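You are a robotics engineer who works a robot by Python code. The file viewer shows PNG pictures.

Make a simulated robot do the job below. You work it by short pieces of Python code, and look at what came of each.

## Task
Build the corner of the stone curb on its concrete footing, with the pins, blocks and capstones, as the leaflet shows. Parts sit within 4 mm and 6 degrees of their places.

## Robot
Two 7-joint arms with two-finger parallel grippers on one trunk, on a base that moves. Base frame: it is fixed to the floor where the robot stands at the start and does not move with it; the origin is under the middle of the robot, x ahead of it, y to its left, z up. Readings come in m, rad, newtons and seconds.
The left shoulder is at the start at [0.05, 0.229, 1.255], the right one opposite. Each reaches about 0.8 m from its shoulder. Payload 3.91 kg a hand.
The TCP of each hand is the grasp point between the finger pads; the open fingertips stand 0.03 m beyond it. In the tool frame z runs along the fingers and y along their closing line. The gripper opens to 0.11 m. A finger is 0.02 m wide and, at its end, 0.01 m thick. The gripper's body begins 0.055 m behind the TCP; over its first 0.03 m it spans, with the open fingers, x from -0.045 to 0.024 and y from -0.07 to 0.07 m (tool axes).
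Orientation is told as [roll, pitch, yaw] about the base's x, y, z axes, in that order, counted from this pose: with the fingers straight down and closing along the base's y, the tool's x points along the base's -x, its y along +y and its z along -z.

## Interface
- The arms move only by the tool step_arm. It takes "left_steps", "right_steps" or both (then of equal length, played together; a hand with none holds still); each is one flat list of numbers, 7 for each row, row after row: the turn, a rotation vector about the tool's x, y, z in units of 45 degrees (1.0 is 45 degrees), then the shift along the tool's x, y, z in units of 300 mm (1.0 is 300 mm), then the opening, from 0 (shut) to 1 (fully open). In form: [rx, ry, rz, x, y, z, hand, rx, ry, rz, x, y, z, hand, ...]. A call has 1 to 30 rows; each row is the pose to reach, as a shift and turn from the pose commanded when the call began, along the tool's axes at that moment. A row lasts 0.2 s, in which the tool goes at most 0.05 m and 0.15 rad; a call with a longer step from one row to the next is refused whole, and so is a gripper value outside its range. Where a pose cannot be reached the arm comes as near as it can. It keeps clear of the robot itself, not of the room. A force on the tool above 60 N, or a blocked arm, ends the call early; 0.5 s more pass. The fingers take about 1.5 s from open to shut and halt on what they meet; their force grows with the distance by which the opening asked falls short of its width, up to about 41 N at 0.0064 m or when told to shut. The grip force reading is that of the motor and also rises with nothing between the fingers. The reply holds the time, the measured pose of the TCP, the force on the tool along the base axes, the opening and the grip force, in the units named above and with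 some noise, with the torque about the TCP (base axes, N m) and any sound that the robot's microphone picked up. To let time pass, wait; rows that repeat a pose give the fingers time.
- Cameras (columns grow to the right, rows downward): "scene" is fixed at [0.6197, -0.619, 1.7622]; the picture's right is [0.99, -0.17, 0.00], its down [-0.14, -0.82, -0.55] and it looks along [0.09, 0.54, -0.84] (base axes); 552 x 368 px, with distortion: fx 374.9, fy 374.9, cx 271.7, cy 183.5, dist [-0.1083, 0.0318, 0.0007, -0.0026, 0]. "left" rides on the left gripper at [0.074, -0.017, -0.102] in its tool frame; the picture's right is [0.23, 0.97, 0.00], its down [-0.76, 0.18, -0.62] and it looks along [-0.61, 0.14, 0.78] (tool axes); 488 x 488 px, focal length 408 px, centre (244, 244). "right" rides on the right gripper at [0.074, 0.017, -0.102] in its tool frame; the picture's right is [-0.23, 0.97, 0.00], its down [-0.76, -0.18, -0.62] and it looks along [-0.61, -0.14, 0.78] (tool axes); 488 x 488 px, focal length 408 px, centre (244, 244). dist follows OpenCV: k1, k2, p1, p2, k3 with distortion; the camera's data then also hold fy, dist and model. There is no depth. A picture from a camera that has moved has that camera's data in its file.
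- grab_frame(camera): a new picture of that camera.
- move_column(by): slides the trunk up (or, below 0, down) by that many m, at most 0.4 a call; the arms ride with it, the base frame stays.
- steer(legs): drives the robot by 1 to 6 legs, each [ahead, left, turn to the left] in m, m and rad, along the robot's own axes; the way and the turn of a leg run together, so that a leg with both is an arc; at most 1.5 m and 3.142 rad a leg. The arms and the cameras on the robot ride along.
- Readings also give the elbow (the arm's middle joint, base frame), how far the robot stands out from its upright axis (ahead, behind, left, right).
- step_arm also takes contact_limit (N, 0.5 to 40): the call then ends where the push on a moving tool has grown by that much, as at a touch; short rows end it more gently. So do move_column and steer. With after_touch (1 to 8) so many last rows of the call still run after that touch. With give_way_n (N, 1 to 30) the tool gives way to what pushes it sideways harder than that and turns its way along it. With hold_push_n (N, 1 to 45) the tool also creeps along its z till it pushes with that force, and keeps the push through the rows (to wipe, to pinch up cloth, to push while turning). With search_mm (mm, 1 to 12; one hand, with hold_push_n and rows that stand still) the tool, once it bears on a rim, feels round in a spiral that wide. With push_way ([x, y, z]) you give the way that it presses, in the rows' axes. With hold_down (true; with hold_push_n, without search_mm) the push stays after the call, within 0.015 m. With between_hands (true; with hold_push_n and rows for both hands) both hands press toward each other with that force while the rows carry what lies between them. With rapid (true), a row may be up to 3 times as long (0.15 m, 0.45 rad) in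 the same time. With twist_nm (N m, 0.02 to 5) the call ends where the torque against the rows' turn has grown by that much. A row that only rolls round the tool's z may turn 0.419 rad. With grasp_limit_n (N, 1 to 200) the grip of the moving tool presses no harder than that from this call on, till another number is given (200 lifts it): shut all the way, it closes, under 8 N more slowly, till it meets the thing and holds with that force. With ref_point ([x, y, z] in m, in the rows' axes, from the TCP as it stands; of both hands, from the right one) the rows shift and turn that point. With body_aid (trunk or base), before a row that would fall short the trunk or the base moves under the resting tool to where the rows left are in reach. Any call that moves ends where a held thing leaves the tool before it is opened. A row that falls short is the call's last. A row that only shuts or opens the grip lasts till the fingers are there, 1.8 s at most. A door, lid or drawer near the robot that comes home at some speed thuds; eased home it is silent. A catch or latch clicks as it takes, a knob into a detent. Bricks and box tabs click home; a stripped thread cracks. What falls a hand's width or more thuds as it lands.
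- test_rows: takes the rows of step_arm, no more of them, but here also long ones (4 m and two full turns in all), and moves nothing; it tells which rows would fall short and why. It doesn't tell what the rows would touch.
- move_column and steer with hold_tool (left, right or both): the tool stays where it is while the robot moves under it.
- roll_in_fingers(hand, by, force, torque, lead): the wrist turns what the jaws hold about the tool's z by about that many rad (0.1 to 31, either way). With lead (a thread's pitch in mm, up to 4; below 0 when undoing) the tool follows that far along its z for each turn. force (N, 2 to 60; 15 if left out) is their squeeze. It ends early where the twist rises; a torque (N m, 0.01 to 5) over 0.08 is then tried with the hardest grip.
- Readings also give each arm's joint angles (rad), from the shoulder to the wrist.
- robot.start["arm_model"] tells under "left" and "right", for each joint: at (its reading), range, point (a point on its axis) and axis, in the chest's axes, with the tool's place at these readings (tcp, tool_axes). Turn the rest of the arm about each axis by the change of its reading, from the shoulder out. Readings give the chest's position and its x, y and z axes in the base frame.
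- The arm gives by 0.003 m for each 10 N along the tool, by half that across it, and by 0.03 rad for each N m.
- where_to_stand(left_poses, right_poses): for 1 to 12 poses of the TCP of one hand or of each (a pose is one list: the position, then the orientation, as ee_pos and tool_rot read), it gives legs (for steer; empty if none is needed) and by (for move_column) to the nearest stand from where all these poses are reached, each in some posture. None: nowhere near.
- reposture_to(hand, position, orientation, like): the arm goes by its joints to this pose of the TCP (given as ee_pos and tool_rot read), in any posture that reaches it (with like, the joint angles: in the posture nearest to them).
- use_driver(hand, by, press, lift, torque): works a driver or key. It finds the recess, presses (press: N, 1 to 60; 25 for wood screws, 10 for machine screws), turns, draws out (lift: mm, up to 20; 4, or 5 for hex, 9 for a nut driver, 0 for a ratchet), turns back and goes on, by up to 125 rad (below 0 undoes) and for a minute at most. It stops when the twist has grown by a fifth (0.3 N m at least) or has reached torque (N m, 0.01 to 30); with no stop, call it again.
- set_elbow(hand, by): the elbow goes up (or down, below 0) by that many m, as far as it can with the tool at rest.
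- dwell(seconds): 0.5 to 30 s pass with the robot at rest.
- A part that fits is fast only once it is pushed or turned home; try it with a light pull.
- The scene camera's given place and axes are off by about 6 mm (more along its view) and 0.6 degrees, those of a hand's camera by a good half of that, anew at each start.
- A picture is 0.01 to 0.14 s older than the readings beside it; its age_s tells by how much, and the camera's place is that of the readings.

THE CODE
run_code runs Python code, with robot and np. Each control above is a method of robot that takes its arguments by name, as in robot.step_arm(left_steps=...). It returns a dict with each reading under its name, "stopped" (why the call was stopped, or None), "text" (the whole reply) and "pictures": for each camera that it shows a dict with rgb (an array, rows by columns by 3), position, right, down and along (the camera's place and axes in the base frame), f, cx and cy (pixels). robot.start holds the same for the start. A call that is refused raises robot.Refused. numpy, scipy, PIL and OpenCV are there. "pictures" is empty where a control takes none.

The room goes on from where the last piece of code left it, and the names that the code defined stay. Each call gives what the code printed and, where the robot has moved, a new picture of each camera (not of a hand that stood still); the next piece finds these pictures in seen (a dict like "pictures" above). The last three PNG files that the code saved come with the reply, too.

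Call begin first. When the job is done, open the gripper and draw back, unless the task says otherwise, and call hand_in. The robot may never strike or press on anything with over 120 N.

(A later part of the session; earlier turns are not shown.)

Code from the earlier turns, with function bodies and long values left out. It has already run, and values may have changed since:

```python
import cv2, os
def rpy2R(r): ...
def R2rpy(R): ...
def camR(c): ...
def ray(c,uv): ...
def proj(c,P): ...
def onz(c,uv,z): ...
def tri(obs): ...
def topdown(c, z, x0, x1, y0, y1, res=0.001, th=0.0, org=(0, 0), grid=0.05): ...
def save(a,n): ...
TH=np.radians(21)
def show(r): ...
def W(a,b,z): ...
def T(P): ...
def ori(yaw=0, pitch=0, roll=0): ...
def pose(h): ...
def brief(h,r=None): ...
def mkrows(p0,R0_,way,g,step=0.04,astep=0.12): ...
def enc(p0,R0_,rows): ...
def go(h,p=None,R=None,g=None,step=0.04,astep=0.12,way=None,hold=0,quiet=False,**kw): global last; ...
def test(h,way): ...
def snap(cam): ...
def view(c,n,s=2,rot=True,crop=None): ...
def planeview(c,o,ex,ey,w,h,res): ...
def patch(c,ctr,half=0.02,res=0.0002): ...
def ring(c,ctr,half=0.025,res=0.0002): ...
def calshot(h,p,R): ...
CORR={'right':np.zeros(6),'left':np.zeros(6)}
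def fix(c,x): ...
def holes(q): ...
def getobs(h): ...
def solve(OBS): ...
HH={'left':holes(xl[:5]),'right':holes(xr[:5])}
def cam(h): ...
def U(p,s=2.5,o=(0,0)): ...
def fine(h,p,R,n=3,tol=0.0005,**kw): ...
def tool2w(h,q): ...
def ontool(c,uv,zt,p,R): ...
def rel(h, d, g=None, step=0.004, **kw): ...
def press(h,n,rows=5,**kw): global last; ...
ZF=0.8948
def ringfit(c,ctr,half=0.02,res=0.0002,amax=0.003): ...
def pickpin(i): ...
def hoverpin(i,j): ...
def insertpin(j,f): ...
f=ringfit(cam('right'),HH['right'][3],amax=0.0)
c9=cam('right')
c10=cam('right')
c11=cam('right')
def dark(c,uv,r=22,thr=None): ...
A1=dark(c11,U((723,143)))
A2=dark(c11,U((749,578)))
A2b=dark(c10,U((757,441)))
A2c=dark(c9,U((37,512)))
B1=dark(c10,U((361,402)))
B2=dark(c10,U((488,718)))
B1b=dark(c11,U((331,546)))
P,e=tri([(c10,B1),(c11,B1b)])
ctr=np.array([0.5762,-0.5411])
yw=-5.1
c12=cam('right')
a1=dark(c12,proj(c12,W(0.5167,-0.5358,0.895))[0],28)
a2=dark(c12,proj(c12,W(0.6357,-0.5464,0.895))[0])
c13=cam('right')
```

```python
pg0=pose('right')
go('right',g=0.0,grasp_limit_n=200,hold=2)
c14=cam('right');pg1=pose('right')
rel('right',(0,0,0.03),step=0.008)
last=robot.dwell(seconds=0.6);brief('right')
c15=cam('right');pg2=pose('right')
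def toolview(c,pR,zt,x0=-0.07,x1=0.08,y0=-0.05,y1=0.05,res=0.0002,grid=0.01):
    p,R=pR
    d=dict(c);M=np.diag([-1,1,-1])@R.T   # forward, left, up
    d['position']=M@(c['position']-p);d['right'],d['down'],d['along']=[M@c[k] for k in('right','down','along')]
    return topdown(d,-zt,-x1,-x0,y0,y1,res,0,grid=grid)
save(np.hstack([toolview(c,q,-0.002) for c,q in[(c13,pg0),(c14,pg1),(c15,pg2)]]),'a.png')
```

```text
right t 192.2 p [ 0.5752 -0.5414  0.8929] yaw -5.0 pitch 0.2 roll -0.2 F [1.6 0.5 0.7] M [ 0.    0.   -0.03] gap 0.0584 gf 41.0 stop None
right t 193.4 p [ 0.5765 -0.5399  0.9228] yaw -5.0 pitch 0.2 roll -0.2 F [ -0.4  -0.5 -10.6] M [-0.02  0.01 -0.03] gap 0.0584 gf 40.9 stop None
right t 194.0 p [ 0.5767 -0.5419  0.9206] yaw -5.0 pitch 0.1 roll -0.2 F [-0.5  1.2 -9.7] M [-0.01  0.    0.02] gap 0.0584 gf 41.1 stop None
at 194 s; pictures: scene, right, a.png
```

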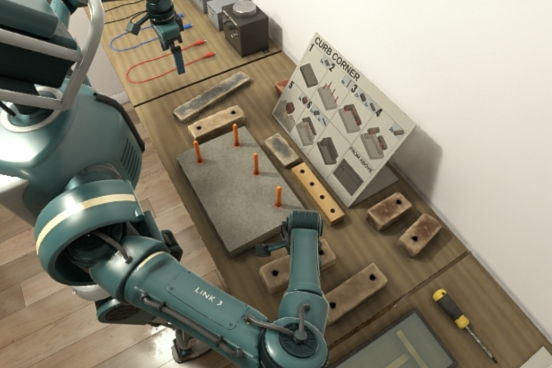

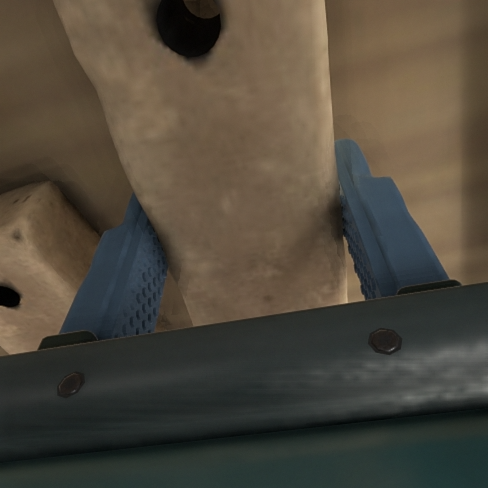

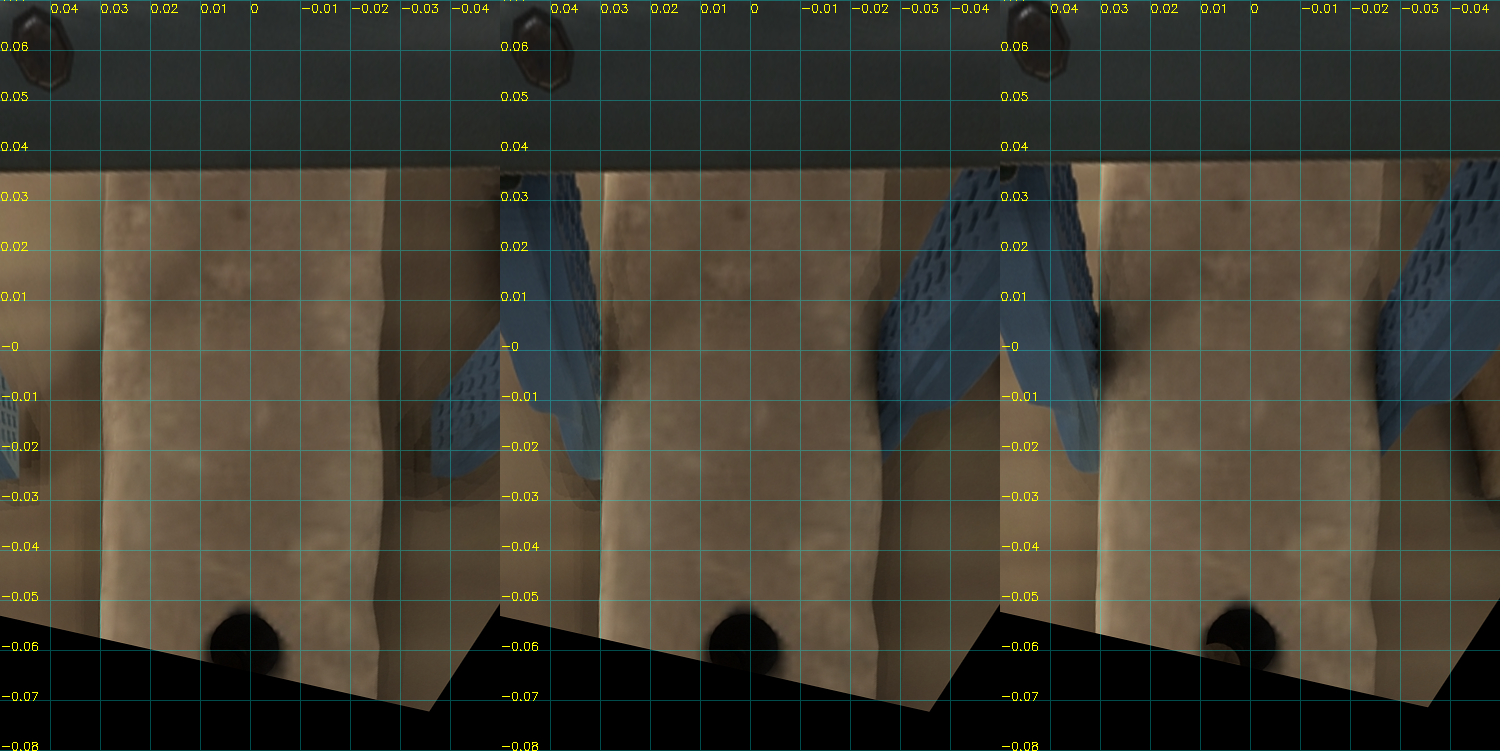

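```python
r=robot.grab_frame(camera='right');print(r.keys())
CT={}
for h in('right','left'):
    last=robot.dwell(seconds=0.5);c=snap(h);p,R=pose(h)
    CT[h]=(R.T@(c['position']-p),camR(c)@R);print(CT[h])
def cam(h):
    c=snap(h);R=camR(c).T@CT[h][1];p=c['position']-R@CT[h][0]
    d=fix(c,CORR[h]);d['pR']=(p,R);return d
go('right',way=[(W(*ctr,1.06),ori(yw)),(W(0.60,-0.35,1.06),ori(-60)),(W(0.575,-0.187,1.06),ori(-90))],step=0.025,astep=0.08)
fine('right',W(0.572,-0.187,1.045),ori(-90),tol=0.0015)
c16=cam('right');view(c16,'a.png',2.5,False,crop=(0,0,488,340))
print(proj(c16,W(0.626,-0.1274,0.981)),proj(c16,W(0.626,-0.247,0.981)))
```

```text
dict_keys(['stopped', 'text', 'taken', 'pictures'])
(array([ 0.0736,  0.0175, -0.102 ]), array([[-0.2251,  0.9743, -0.0006],
       [-0.7618, -0.1764, -0.6232],
       [-0.6073, -0.1398,  0.7821]]))
(array([ 0.0746, -0.0166, -0.1018]), array([[ 0.2273,  0.9737, -0.0006],
       [-0.7617,  0.1775, -0.6233],
       [-0.6068,  0.1422,  0.782 ]]))
right t 200.4 p [ 0.5756 -0.1866  1.0614] yaw -90.2 pitch -0.1 roll 0.2 F [  0.1  -0.5 -10.5] M [-0.01  0.    0.  ] gap 0.0584 gf 40.9 stop None
right t 201.1 p [ 0.5718 -0.1876  1.0437] yaw -90.0 pitch -0.1 roll 0.2 F [-0.5 -0.4 -9.7] M [0.   0.01 0.01] gap 0.0584 gf 40.9 stop None
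[[369.8881 -64.9799]] [[377.6954 228.7117]]
at 201 s; pictures: scene, right, a.png
```

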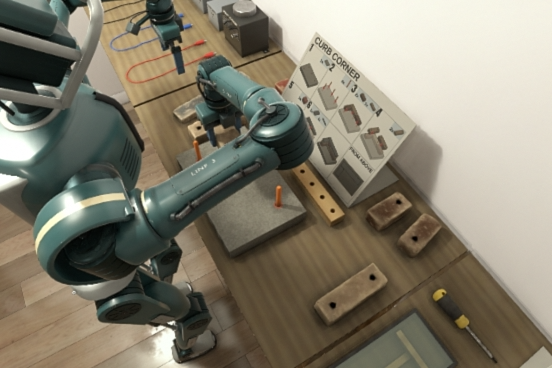

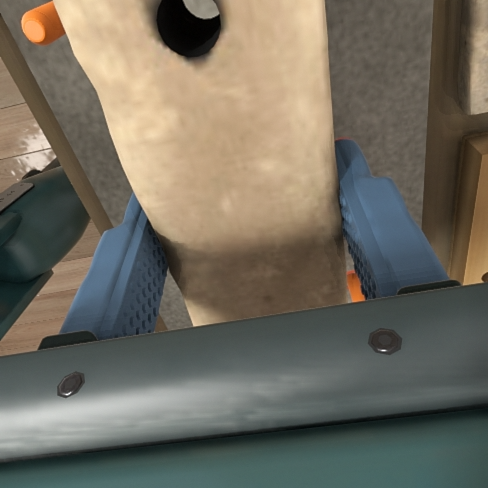

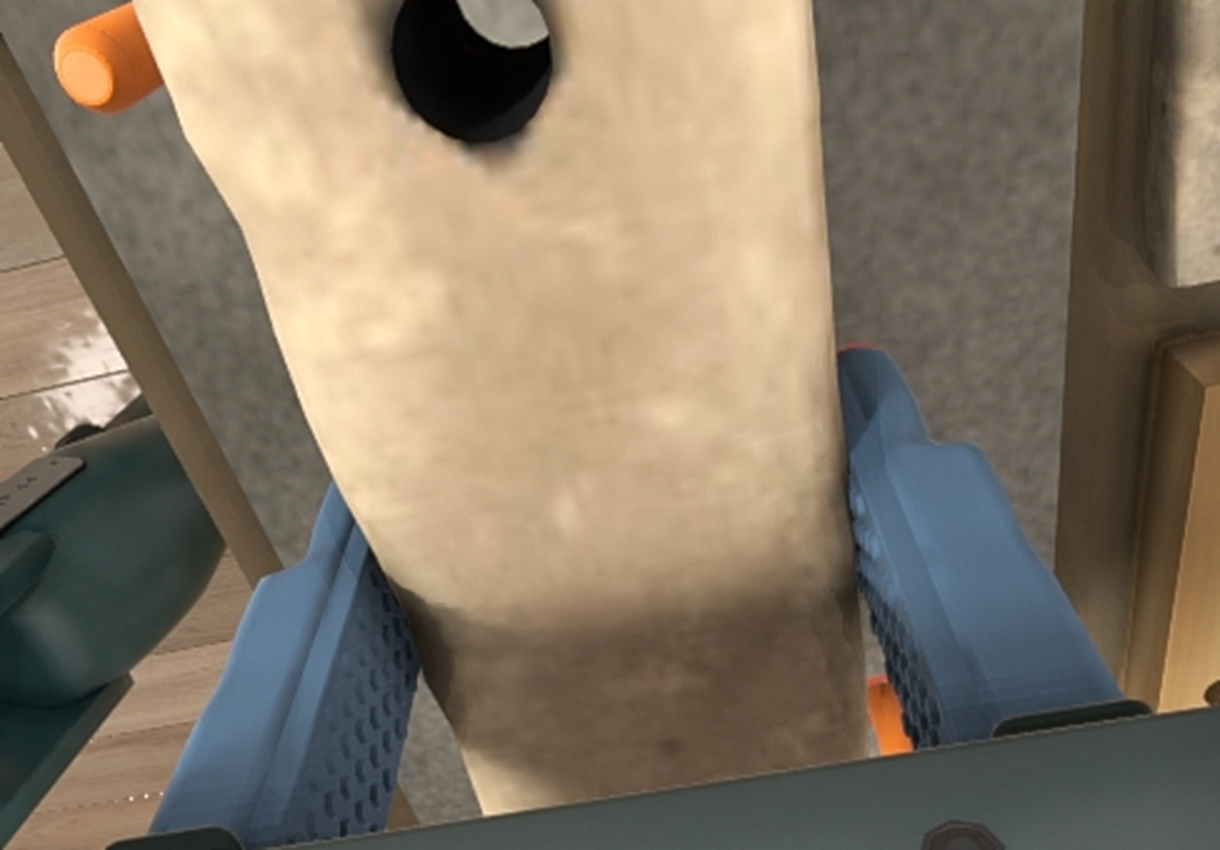

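```python
fine('right',W(0.572,-0.15,1.045),ori(-90),tol=0.0015)
c17=cam('right');view(c17,'a.png',2.5,False,crop=(0,0,488,340))
print(proj(c17,W(0.626,-0.1274,0.981))*2.5,proj(c17,W(0.5055,-0.1267,0.981))*2.5)
print(T(onz(c16,U((84,73)),0.981)))
```

```text
right t 202.9 p [ 0.5733 -0.1487  1.0454] yaw -90.0 pitch -0.0 roll -0.1 F [-0.3  0.1 -9.5] M [-0.01 -0.03 -0.02] gap 0.0584 gf 40.8 stop None
[[918.0377 150.2144]] [[194.4417 311.5566]]
[ 0.5064 -0.1281  0.981 ]
at 203 s; pictures: scene, right, a.png
```

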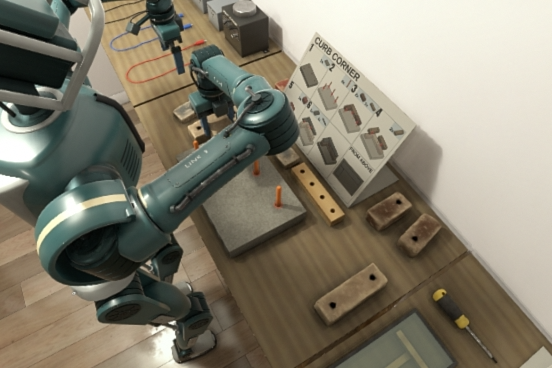

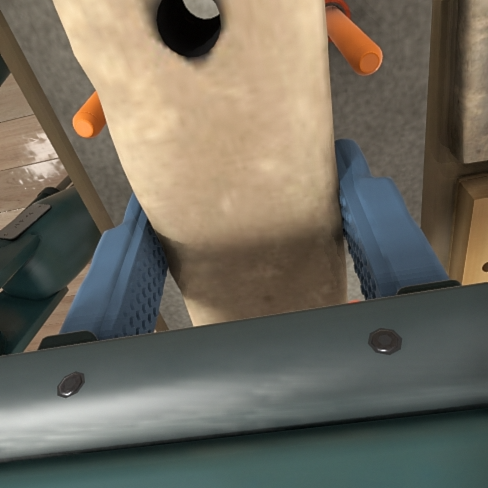

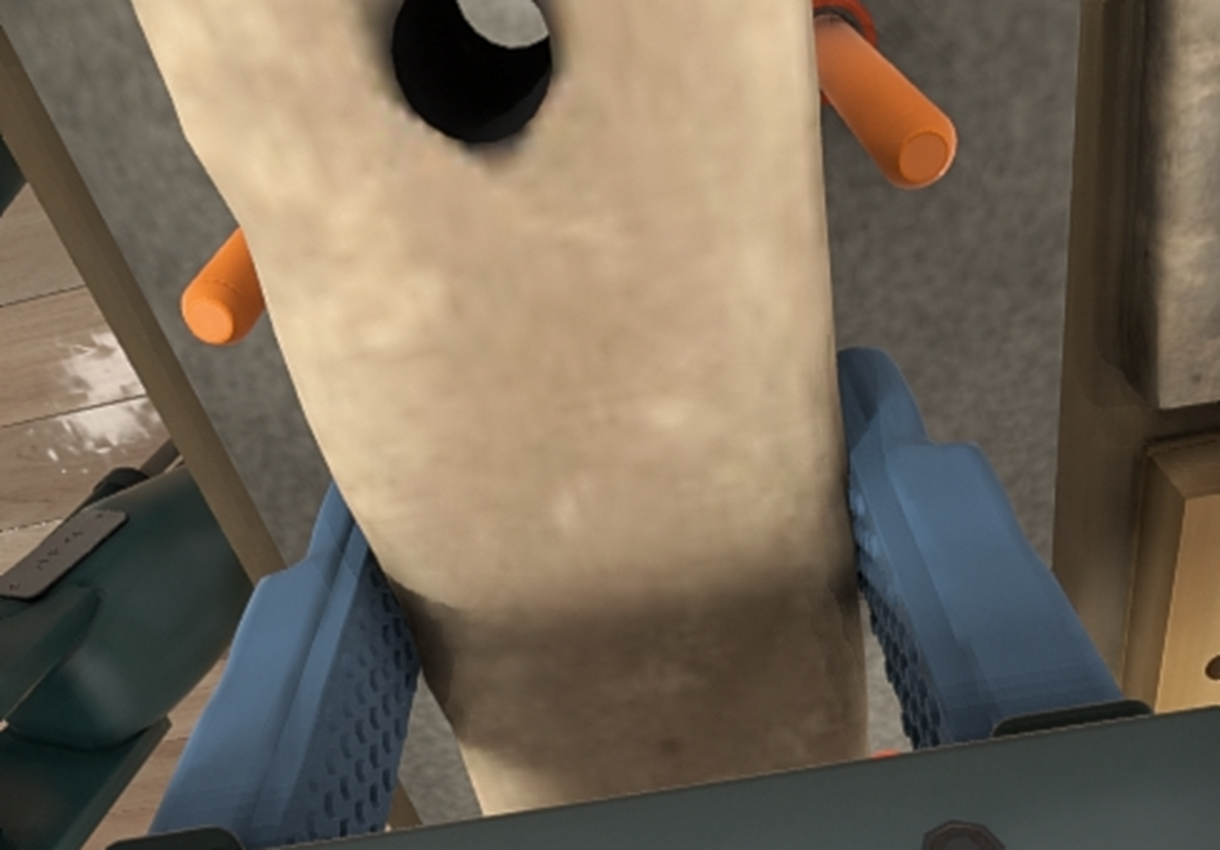

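```python
print(T(onz(c17,U((922,155)),0.981)),T(onz(c17,U((209,320)),0.981)))
hn=ontool(c17,U((471,52)),-0.002,*c17['pR']);print(hn)
Rg=ori(-90)
tgt=W(0.6265,-0.128,0)-Rg@np.array([hn[0],hn[1],0]);print(T(tgt))
fine('right',tgt+[0,0,1.045],Rg,tol=0.001)
fine('right',tgt+[0,0,1.033],Rg,tol=0.001,step=0.005)
c18=cam('right');view(c18,'a.png',4,False,crop=(100,0,300,120))
go('right',tgt+[0,0,1.005],Rg,step=0.003,contact_limit=4)
c19=cam('right');view(c19,'b.png',4,False,crop=(100,0,300,120))
```

```text
[ 0.6265 -0.1281  0.981 ] [ 0.5072 -0.1285  0.981 ]
[ 0.059   0.0019 -0.002 ]
[ 0.6246 -0.187   0.    ]
right t 204.9 p [ 0.625  -0.1879  1.0452] yaw -90.4 pitch -0.0 roll -0.1 F [ -0.   -0.4 -10.3] M [-0.03 -0.03  0.  ] gap 0.0584 gf 40.8 stop None
right t 207.1 p [ 0.6244 -0.1873  1.0321] yaw -89.9 pitch 0.1 roll 0.0 F [ -0.5  -0.2 -10.7] M [-0.01 -0.01 -0.02] gap 0.0584 gf 40.2 stop None
right t 209.5 p [ 0.6252 -0.186   1.0023] yaw -89.9 pitch 0.1 roll 0.0 F [  0.9   0.6 -10.3] M [-0.02 -0.   -0.04] gap 0.0584 gf 40.4 stop None
at 210 s; pictures: scene, right, a.png, b.png
```

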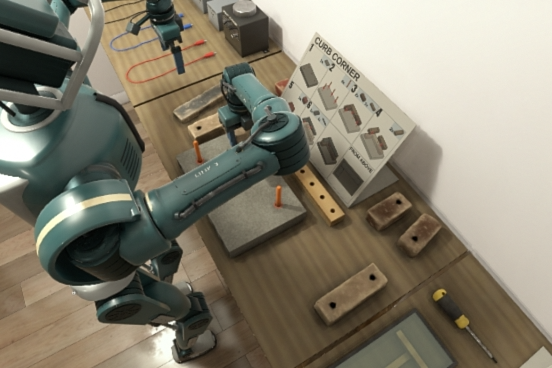

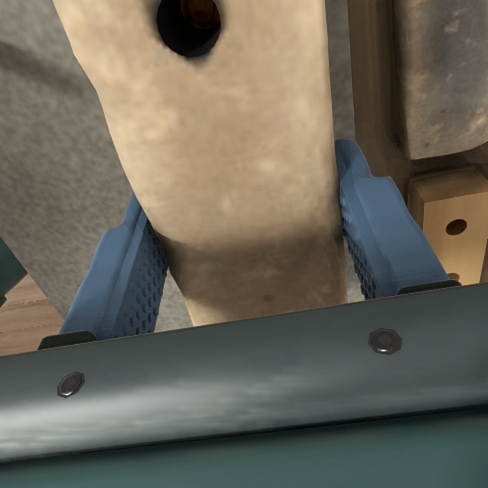

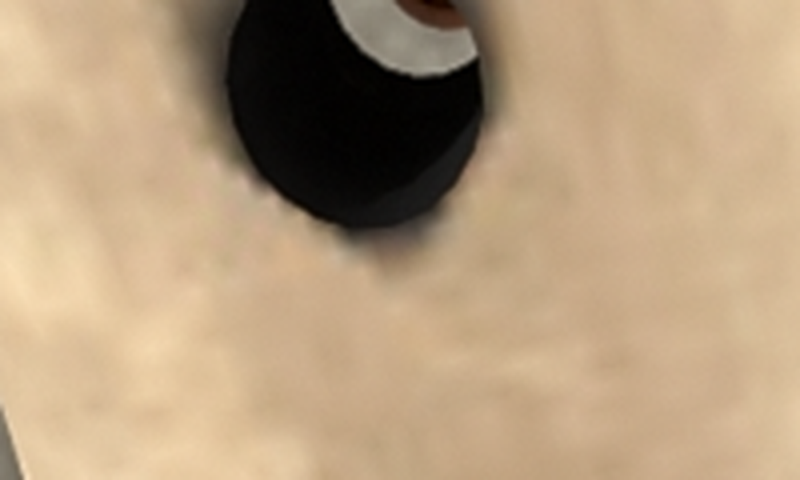

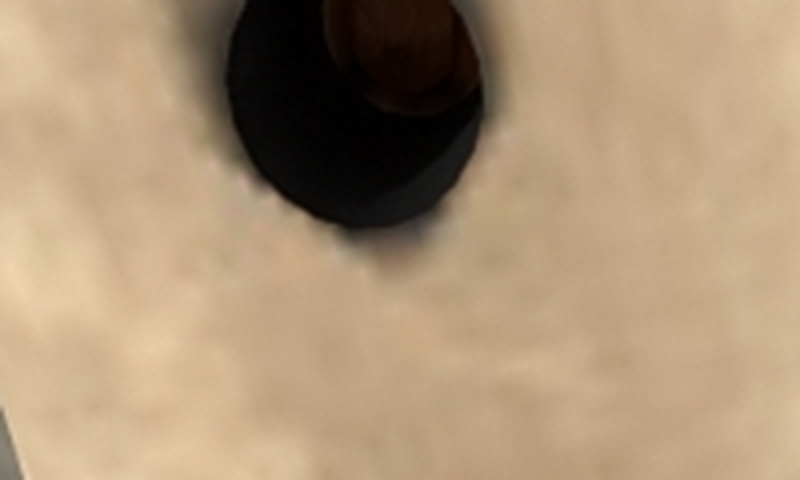

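```python
rel('right',(0,0,-0.075),step=0.004,contact_limit=9)
last=robot.dwell(seconds=0.6);brief('right')
```

```text
right t 213.9 p [ 0.6264 -0.1853  0.9376] yaw -89.9 pitch 0.1 roll -0.1 F [-0.3 -0.6 -7.6] M [-0.16  0.04 -0.03] gap 0.0584 gf 40.2 stop stopped in row 19 (right hand): the force on the tool changed by as much as was asked; the commanded pose now lies on the row's line, as far along as the tool got
right t 214.5 p [ 0.6264 -0.1854  0.9375] yaw -89.9 pitch 0.1 roll -0.1 F [-0.7 -0.1 -8.3] M [-0.13  0.01  0.  ] gap 0.0584 gf 41.5 stop None
at 215 s; pictures: scene, right
```

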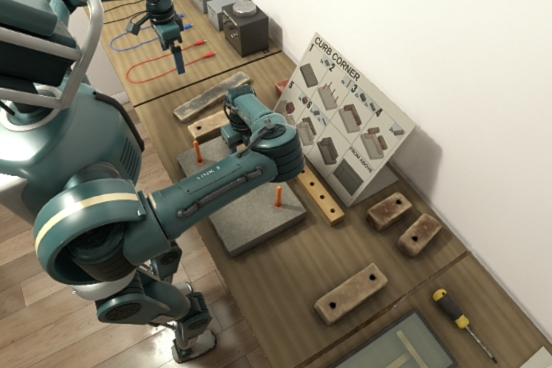

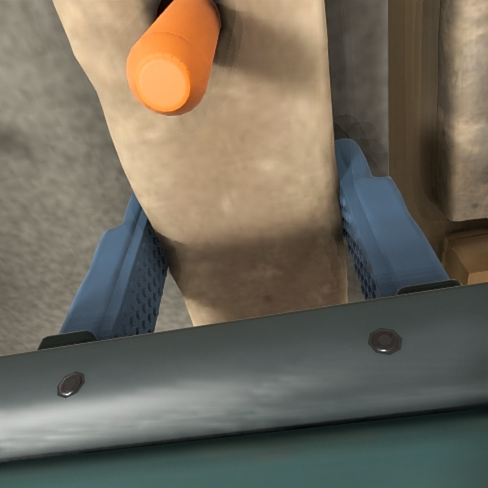

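```python
rel('right',(0,0,-0.002))
go('right',g=0.8,hold=1)
rel('right',(0,0,0.13),step=0.02)
go('right',W(0.62,-0.33,1.10),ori(0,0),g=1.0)
c20=cam('right');view(c20,'a.png',2.5,False,crop=(0,0,488,340))
for pt in (0,10,20,30):
    for a,b in((0.875,-0.53),(0.89,-0.63)):
        print(pt,a,b,end=' ');test('right',[(W(a,b,0.97),ori(0,pt)),(W(a,b,0.89),ori(0,pt))])
```

```text
right t 215.2 p [ 0.6253 -0.1852  0.9369] yaw -89.9 pitch 0.1 roll -0.1 F [ 0.2 -0.2 -4.7] M [-0.38  0.12 -0.04] gap 0.0584 gf 40.1 stop None
right t 216.5 p [ 0.6254 -0.1852  0.937 ] yaw -89.9 pitch 0.1 roll -0.1 F [ 0.1 -0.  -0.6] M [ 0.03 -0.    0.  ] gap 0.0884 gf 0.0 stop None
right t 218.4 p [ 0.6238 -0.1882  1.0671] yaw -90.0 pitch -0.3 roll 0.1 F [-0.2  1.2 -0.3] M [0.   0.04 0.01] gap 0.0884 gf 0.1 stop None
right t 221.5 p [ 0.6192 -0.33    1.0981] yaw -0.1 pitch -0.1 roll 0.2 F [-0.3  0.6  0.2] M [0.03 0.05 0.04] gap 0.1097 gf 0.1 stop None
0 0.875 -0.53 right hand would fall short: row 1, 2 (row 1: joint 7 at its end (1 is at the shoulder); short by 0.032 m and 0.0 rad; no clear posture reaches the last pose from here; it does with the base 0.1 m ahead and 0.0 to the left; it does with the tool turned by [0.192, -0.489, 0.0] rad about the base axes; with body_aid the robot looks for a place from which the rows are in reach)
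0 0.89 -0.63 right hand would fall short: row 1, 2 (row 1: joint 7 at its end (1 is at the shoulder); short by 0.08 m and 0.0 rad; no clear posture reaches the last pose from here; it does with the base 0.1 m ahead and 0.0 to the left and the trunk moved by -0.15; with body_aid the robot looks for a place from which the rows are in reach)
10 0.875 -0.53 right hand would fall short: row 2 (row 2: joint 7 at its end (1 is at the shoulder); short by 0.031 m and 0.0 rad; the last pose is in reach with the trunk moved by -0.05 m; with body_aid the robot looks for a place from which the rows are in reach)
10 0.89 -0.63 right hand would fall short: row 1, 2 (row 1: joint 7 at its end (1 is at the shoulder); short by 0.051 m and 0.017 rad; no clear posture reaches the last pose from here; it does with the base 0.1 m ahead and 0.0 to the left; with body_aid the robot looks for a place from which the rows are in reach)
20 0.875 -0.53 every row is in reach
20 0.89 -0.63 right hand would fall short: row 1, 2 (row 1: joint 7 at its end (1 is at the shoulder); short by 0.018 m and 0.017 rad; the last pose is in reach with the trunk moved by -0.05 m; with body_aid the robot looks for a place from which the rows are in reach)
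30 0.875 -0.53 every row is in reach
30 0.89 -0.63 right hand would fall short: row 2 (row 2: joint 7 at its end (1 is at the shoulder); short by 0.027 m and 0.0 rad; another posture of the arm reaches the last pose; with body_aid the robot looks for a place from which the rows are in reach)
at 221 s; pictures: scene, right, a.png
```

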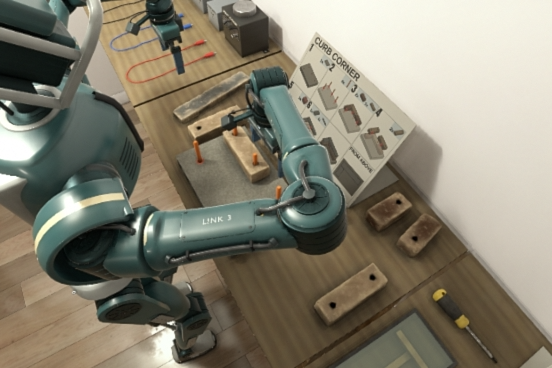

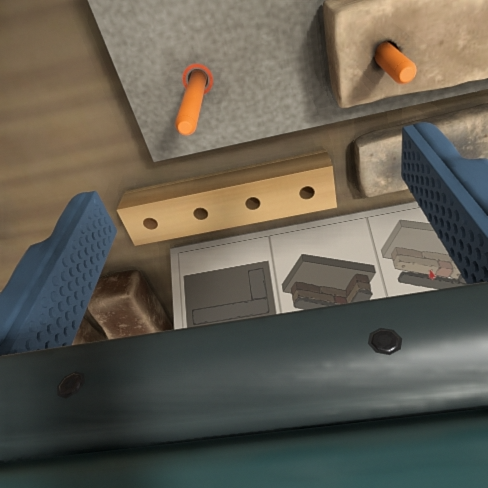

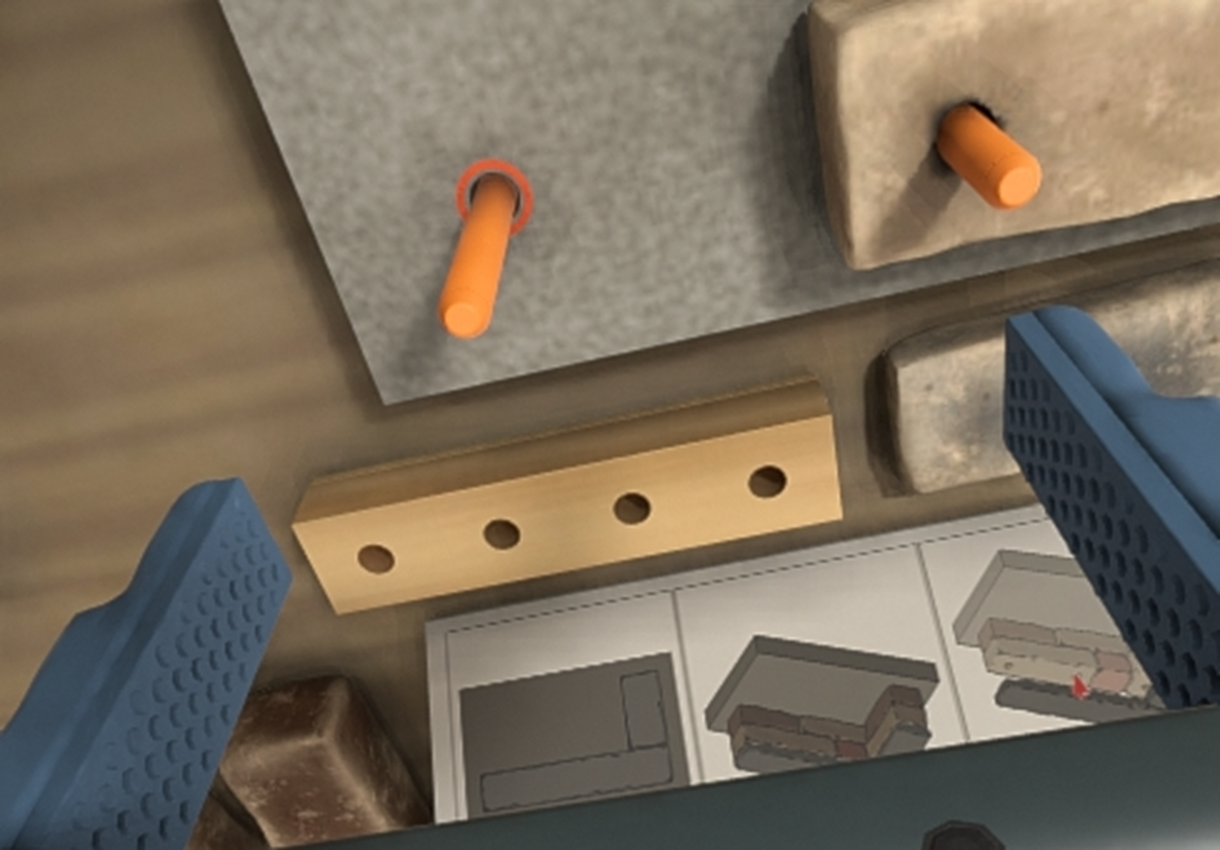

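```python
go('right',W(0.66,-0.27,1.12),ori(-55,0),g=0.75)
test('left',[(W(0.52,-0.03,1.2),ori(-55,65))])
go('left',W(0.52,-0.03,1.2),ori(-55,65))
cl=cam('left');pr=pose('right')
p,R=pr
a=planeview(cl,p+R@np.array([0,0.13,-0.25]),-R[:,1],R[:,2],0.26,0.30,0.0003)
for k in range(27): cv2.line(a,(int(k*0.01/0.0003),0),(int(k*0.01/0.0003),20 if k!=13 else 1000),(255,255,0),1)
save(a,'a.png')
```

```text
right t 223.5 p [ 0.6629 -0.2684  1.121 ] yaw -55.1 pitch 0.2 roll -0.5 F [ 0.2  0.2 -0.8] M [ 0.02 -0.02 -0.01] gap 0.083 gf 0.1 stop None
left hand would fall short: row 1 (row 1: joint 4 at its end (1 is at the shoulder); short by 0.059 m and 0.611 rad; the last pose is in reach with the trunk moved by -0.1 m; with body_aid the robot looks for a place from which the rows are in reach)
left t 225.5 p [0.5348 0.0197 1.1627] yaw -25.0 pitch 35.4 roll -9.9 F [-0.2 -0.3 -0.4] M [-0.01  0.01  0.02] gap 0.1098 gf 0.1 stop None
at 226 s; pictures: scene, right, left, a.png
```

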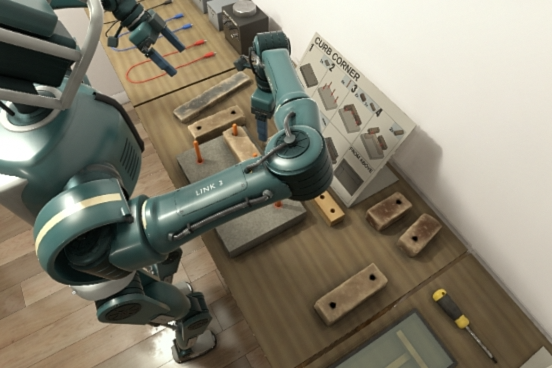

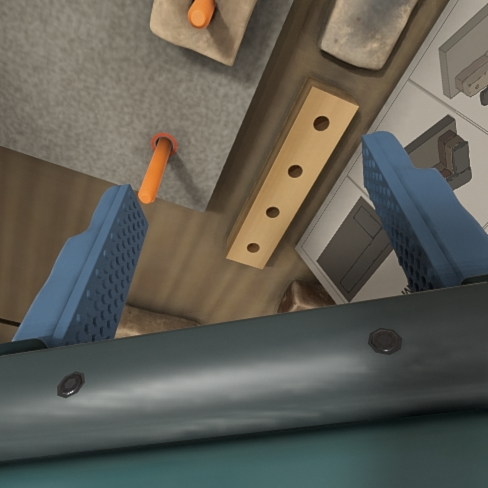

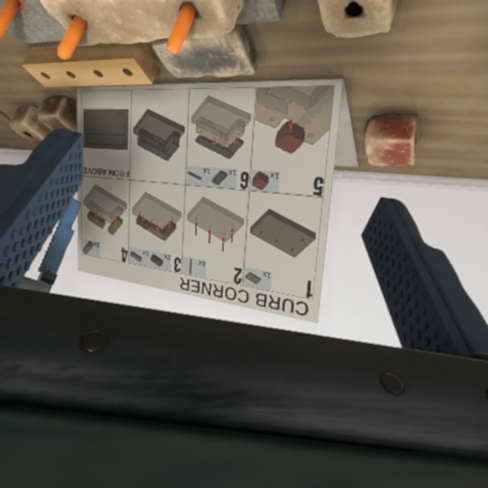

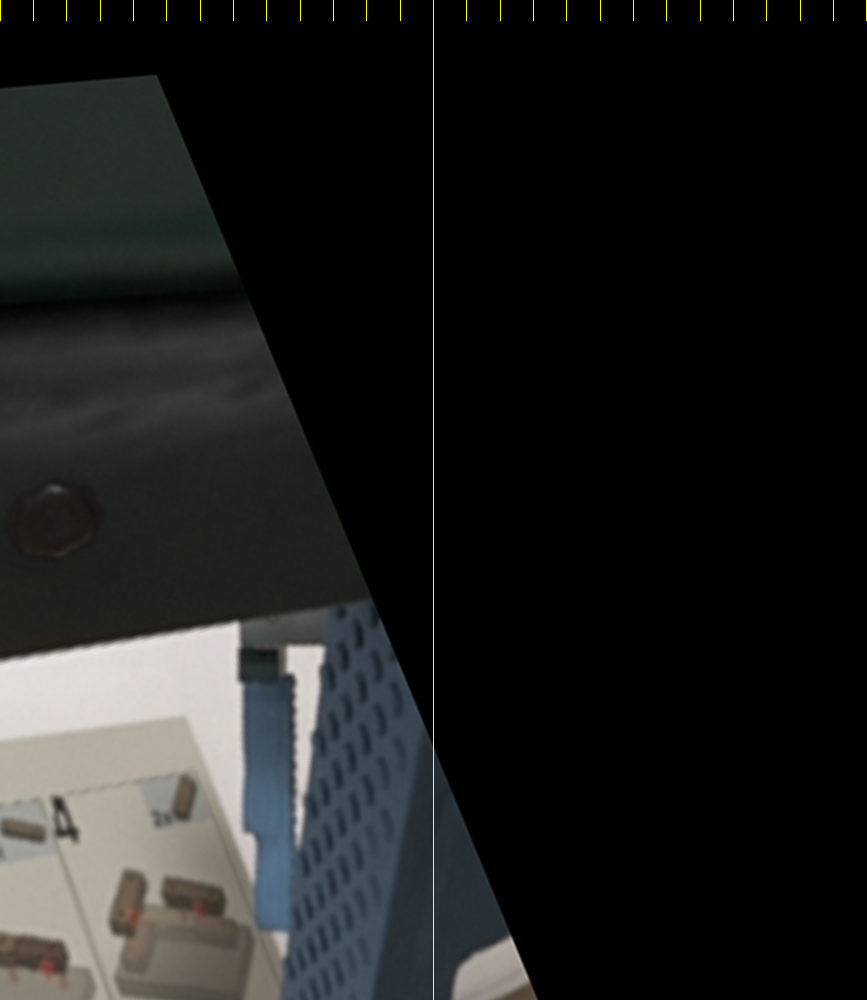

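```python
for p,o in [((0.66,0.05,1.12),(-60,55)),((0.70,0.05,1.12),(-70,55)),((0.66,0.08,1.08),(-60,50)),((0.70,0.08,1.1),(-60,55))]:
    print(p,o,end=' ');test('left',[(W(*p),ori(*o))])
```

```text
(0.66, 0.05, 1.12) (-60, 55) every row is in reach
(0.7, 0.05, 1.12) (-70, 55) every row is in reach
(0.66, 0.08, 1.08) (-60, 50) every row is in reach
(0.7, 0.08, 1.1) (-60, 55) every row is in reach
at 226 s; pictures: scene
```

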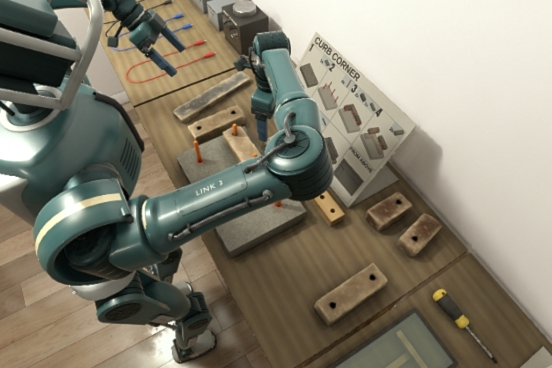

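```python
go('right',W(0.70,-0.29,1.05),ori(-70,0),g=0.75)
go('left',W(0.66,0.02,1.15),ori(-70,62))
cl=cam('left');p,R=pose('right')
a=planeview(cl,p+R@np.array([0,0.13,-0.25]),-R[:,1],R[:,2],0.26,0.30,0.0003)
for k in range(27): cv2.line(a,(int(k*0.01/0.0003),0),(int(k*0.01/0.0003),20 if k!=13 else 1000),(255,255,0),1)
save(np.clip((a/255.)**0.6*255,0,255).astype(np.uint8),'a.png')
```

```text
right t 226.7 p [ 0.7001 -0.2937  1.0486] yaw -70.0 pitch -0.3 roll 0.2 F [-0.4  0.3  0.8] M [-0.02 -0.03  0.01] gap 0.083 gf 0.0 stop None
left t 228.5 p [0.662  0.0174 1.151 ] yaw -69.8 pitch 62.2 roll -0.3 F [-0.1 -0.3  0.1] M [-0.01 -0.02  0.03] gap 0.1098 gf 0.2 stop None
at 228 s; pictures: scene, right, left, a.png
```

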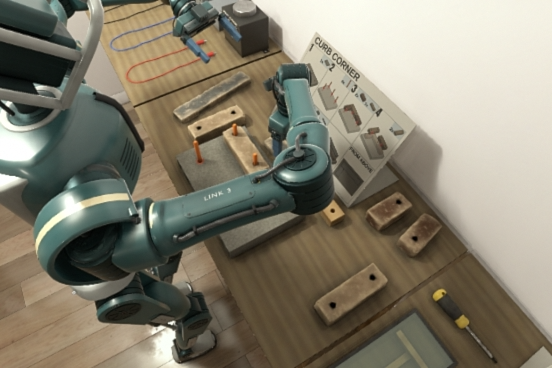

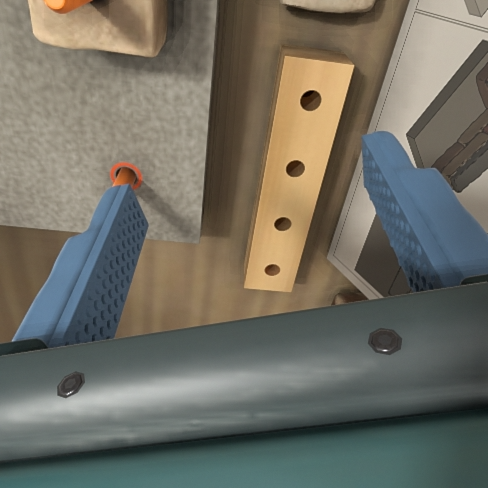

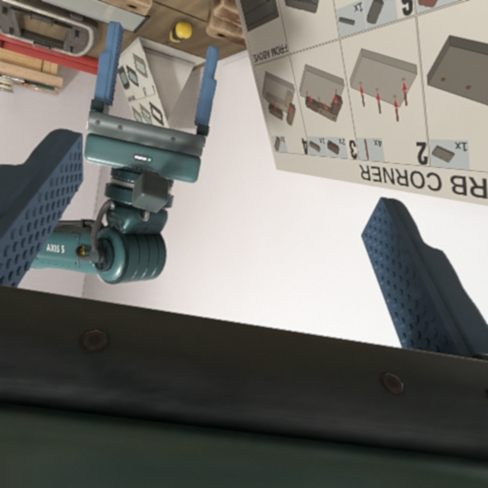

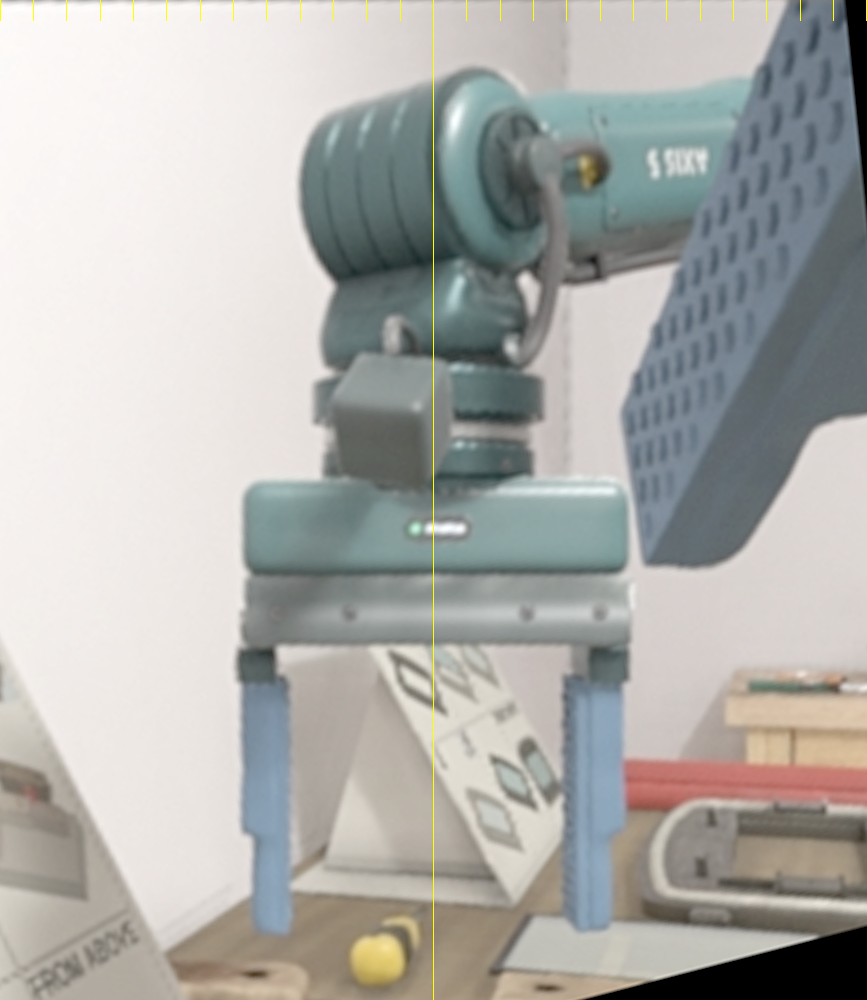

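```python
go('left',W(0.58,0.06,1.15),ori(0,0))
go('right',way=[(W(0.66,-0.33,1.10),ori(-30,0)),(W(0.62,-0.52,1.12),ori(0,0))],g=1.0)
last=robot.steer(legs=[[0.02,-0.13,0]],contact_limit=10);print(last['stopped'],T(last['chest position']),last['robot x, y, heading'])
go('right',W(0.78,-0.60,1.06),ori(0,15))
c21=cam('right')
go('right',W(0.84,-0.57,1.02),ori(0,15))
c22=cam('right')
view(c21,'a.png',2.5,False,crop=(0,0,488,340));view(c22,'b.png',2.5,False,crop=(0,0,488,340))
save(topdown(c22,0.895,0.78,1.0,-0.70,-0.43,0.00025,TH,grid=0.01),'c.png')
```

```text
left t 231.6 p [0.5799 0.0636 1.1488] yaw 0.3 pitch -0.1 roll 0.2 F [-0.1  0.  -0.9] M [-0.    0.02 -0.01] gap 0.1098 gf 0.1 stop None
right t 234.3 p [ 0.6157 -0.517   1.1209] yaw 0.4 pitch 0.2 roll -0.3 F [-0.4 -0.1 -0.5] M [-0.02 -0.    0.02] gap 0.11 gf 0.2 stop None
None [ 0.2279 -0.3768  1.263 ] [0.3432, -0.2716, 0.359]
right t 239.0 p [ 0.777  -0.5992  1.0591] yaw 0.3 pitch 14.8 roll -0.1 F [-0.7  0.1 -0.1] M [0.04 0.01 0.03] gap 0.11 gf 0.1 stop None
right t 239.8 p [ 0.8417 -0.5733  1.0223] yaw -0.4 pitch 14.7 roll -0.0 F [ 0.6  0.8 -1.4] M [-0.03  0.01 -0.03] gap 0.11 gf 0.0 stop None
at 240 s; pictures: scene, right, left, a.png, b.png, c.png
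```

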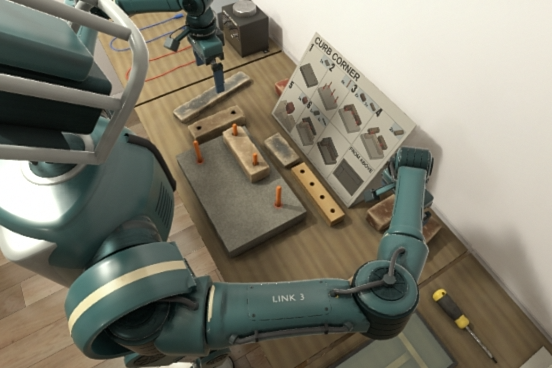

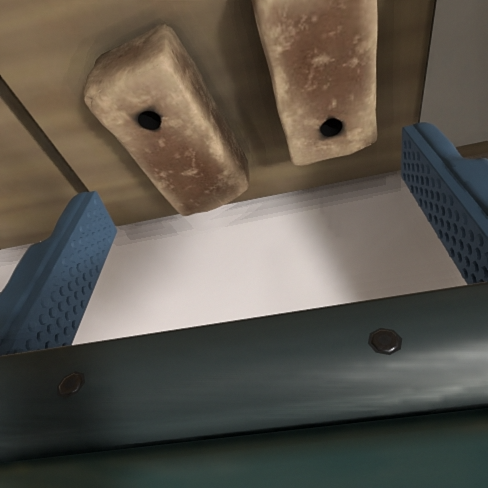

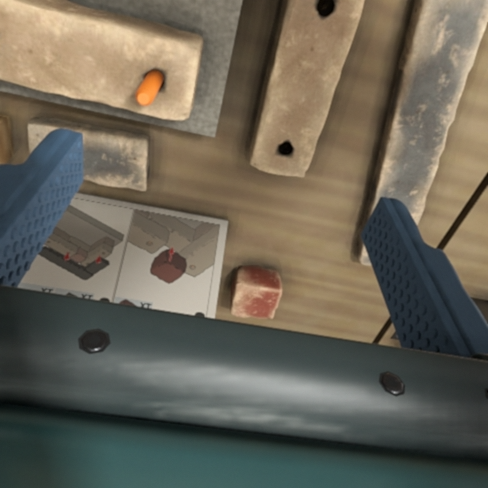

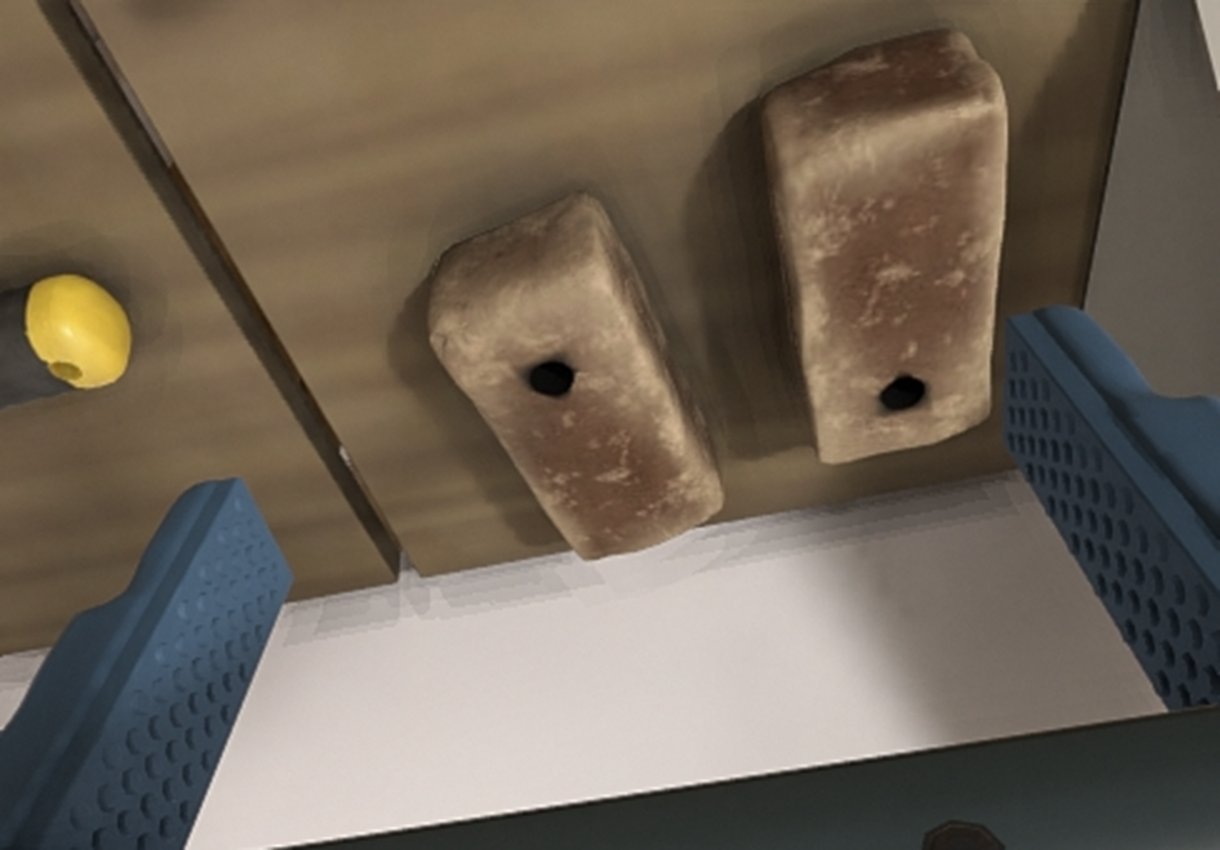

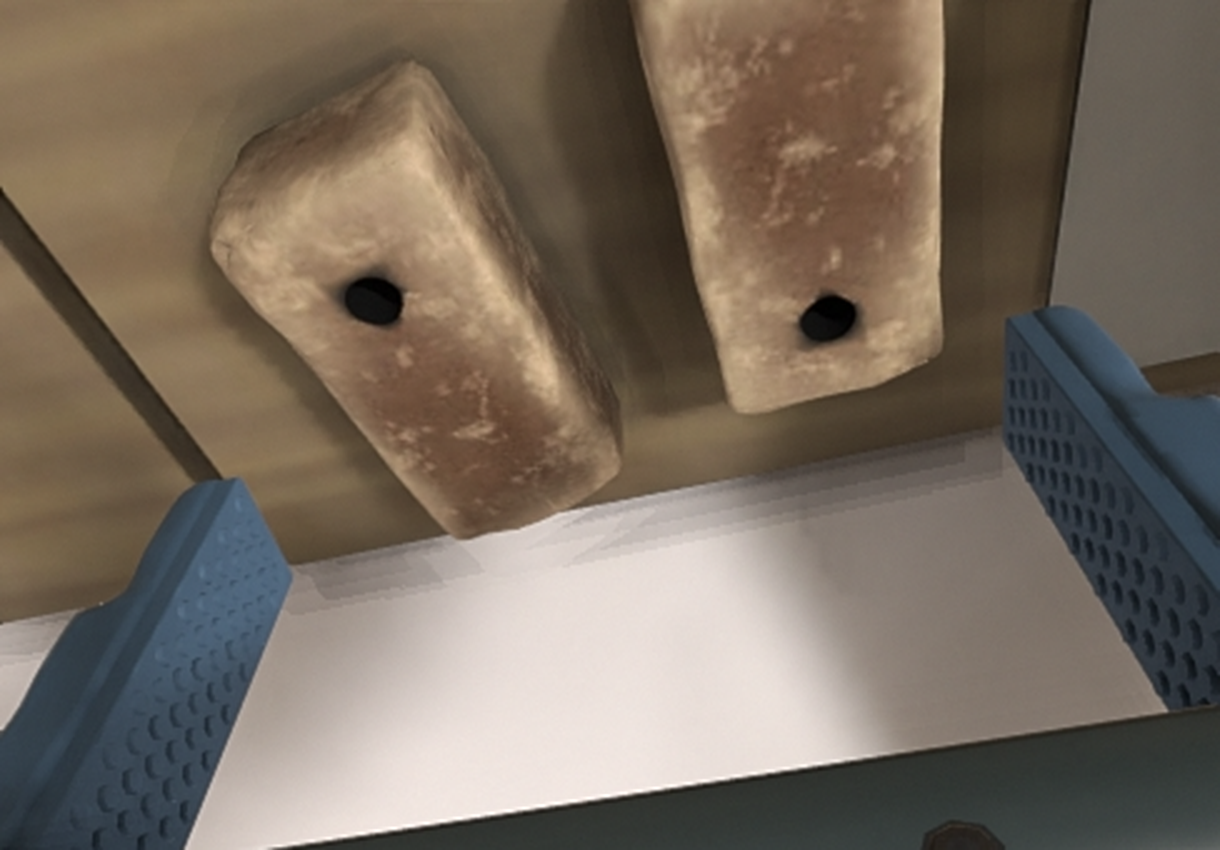

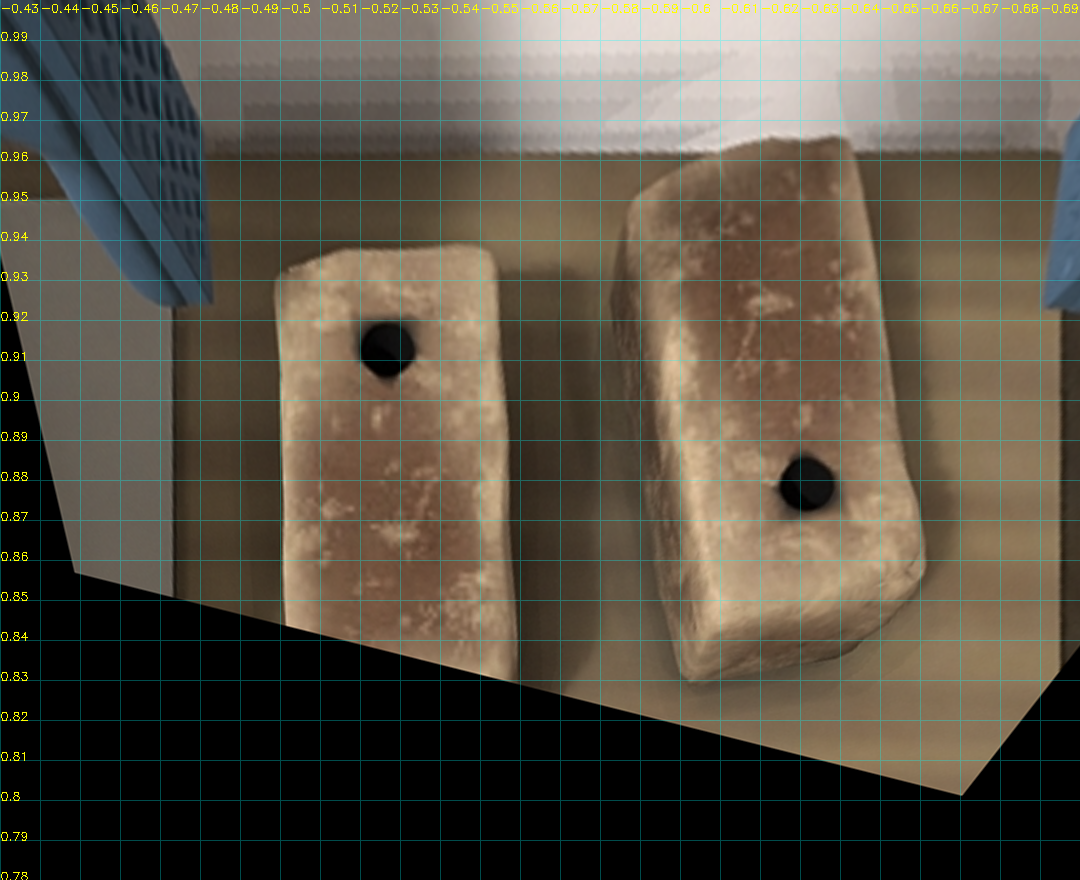

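```python
for pt in (0,8,12,16,22):
    for a,b,yw in((0.883,-0.528,2.5),(0.9085,-0.6265,10)):
        print(pt,a,b,end=' ');test('right',[(W(a-0.01,b,0.96),ori(yw,pt)),(W(a,b,0.89),ori(yw,pt))])
```

```text
0 0.883 -0.528 right hand would fall short: row 2 (row 2: the arm is stretched; short by 0.072 m and 0.0 rad; the last pose is in reach with the trunk moved by -0.2 m; with body_aid the robot looks for a place from which the rows are in reach)
0 0.9085 -0.6265 right hand would fall short: row 1, 2 (row 1: joint 7 at its end (1 is at the shoulder); short by 0.028 m and 0.087 rad; no clear posture reaches the last pose from here; it does with the base 0.1 m ahead and 0.0 to the left; with body_aid the robot looks for a place from which the rows are in reach)
8 0.883 -0.528 right hand would fall short: row 2 (row 2: joint 4, 7 at its end (1 is at the shoulder); short by 0.008 m and 0.0 rad; the last pose is in reach with the trunk moved by -0.05 m; with body_aid the robot looks for a place from which the rows are in reach)
8 0.9085 -0.6265 right hand would fall short: row 1, 2 (row 1: joint 7 at its end (1 is at the shoulder); short by 0.013 m and 0.035 rad; the last pose is in reach with the trunk moved by -0.15 m; with body_aid the robot looks for a place from which the rows are in reach)
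12 0.883 -0.528 every row is in reach
12 0.9085 -0.6265 right hand would fall short: row 1, 2 (row 1: joint 7 at its end (1 is at the shoulder); short by 0.004 m and 0.0 rad; the last pose is in reach with the trunk moved by -0.05 m; with body_aid the robot looks for a place from which the rows are in reach)
16 0.883 -0.528 every row is in reach
16 0.9085 -0.6265 right hand would fall short: row 2 (row 2: joint 7 at its end (1 is at the shoulder); short by 0.046 m and 0.0 rad; the last pose is in reach with the trunk moved by -0.05 m; with body_aid the robot looks for a place from which the rows are in reach)
22 0.883 -0.528 every row is in reach
22 0.9085 -0.6265 right hand would fall short: row 2 (row 2: joint 7 at its end (1 is at the shoulder); short by 0.009 m and 0.0 rad; another posture of the arm reaches the last pose; with body_aid the robot looks for a place from which the rows are in reach)
at 240 s; pictures: scene
```

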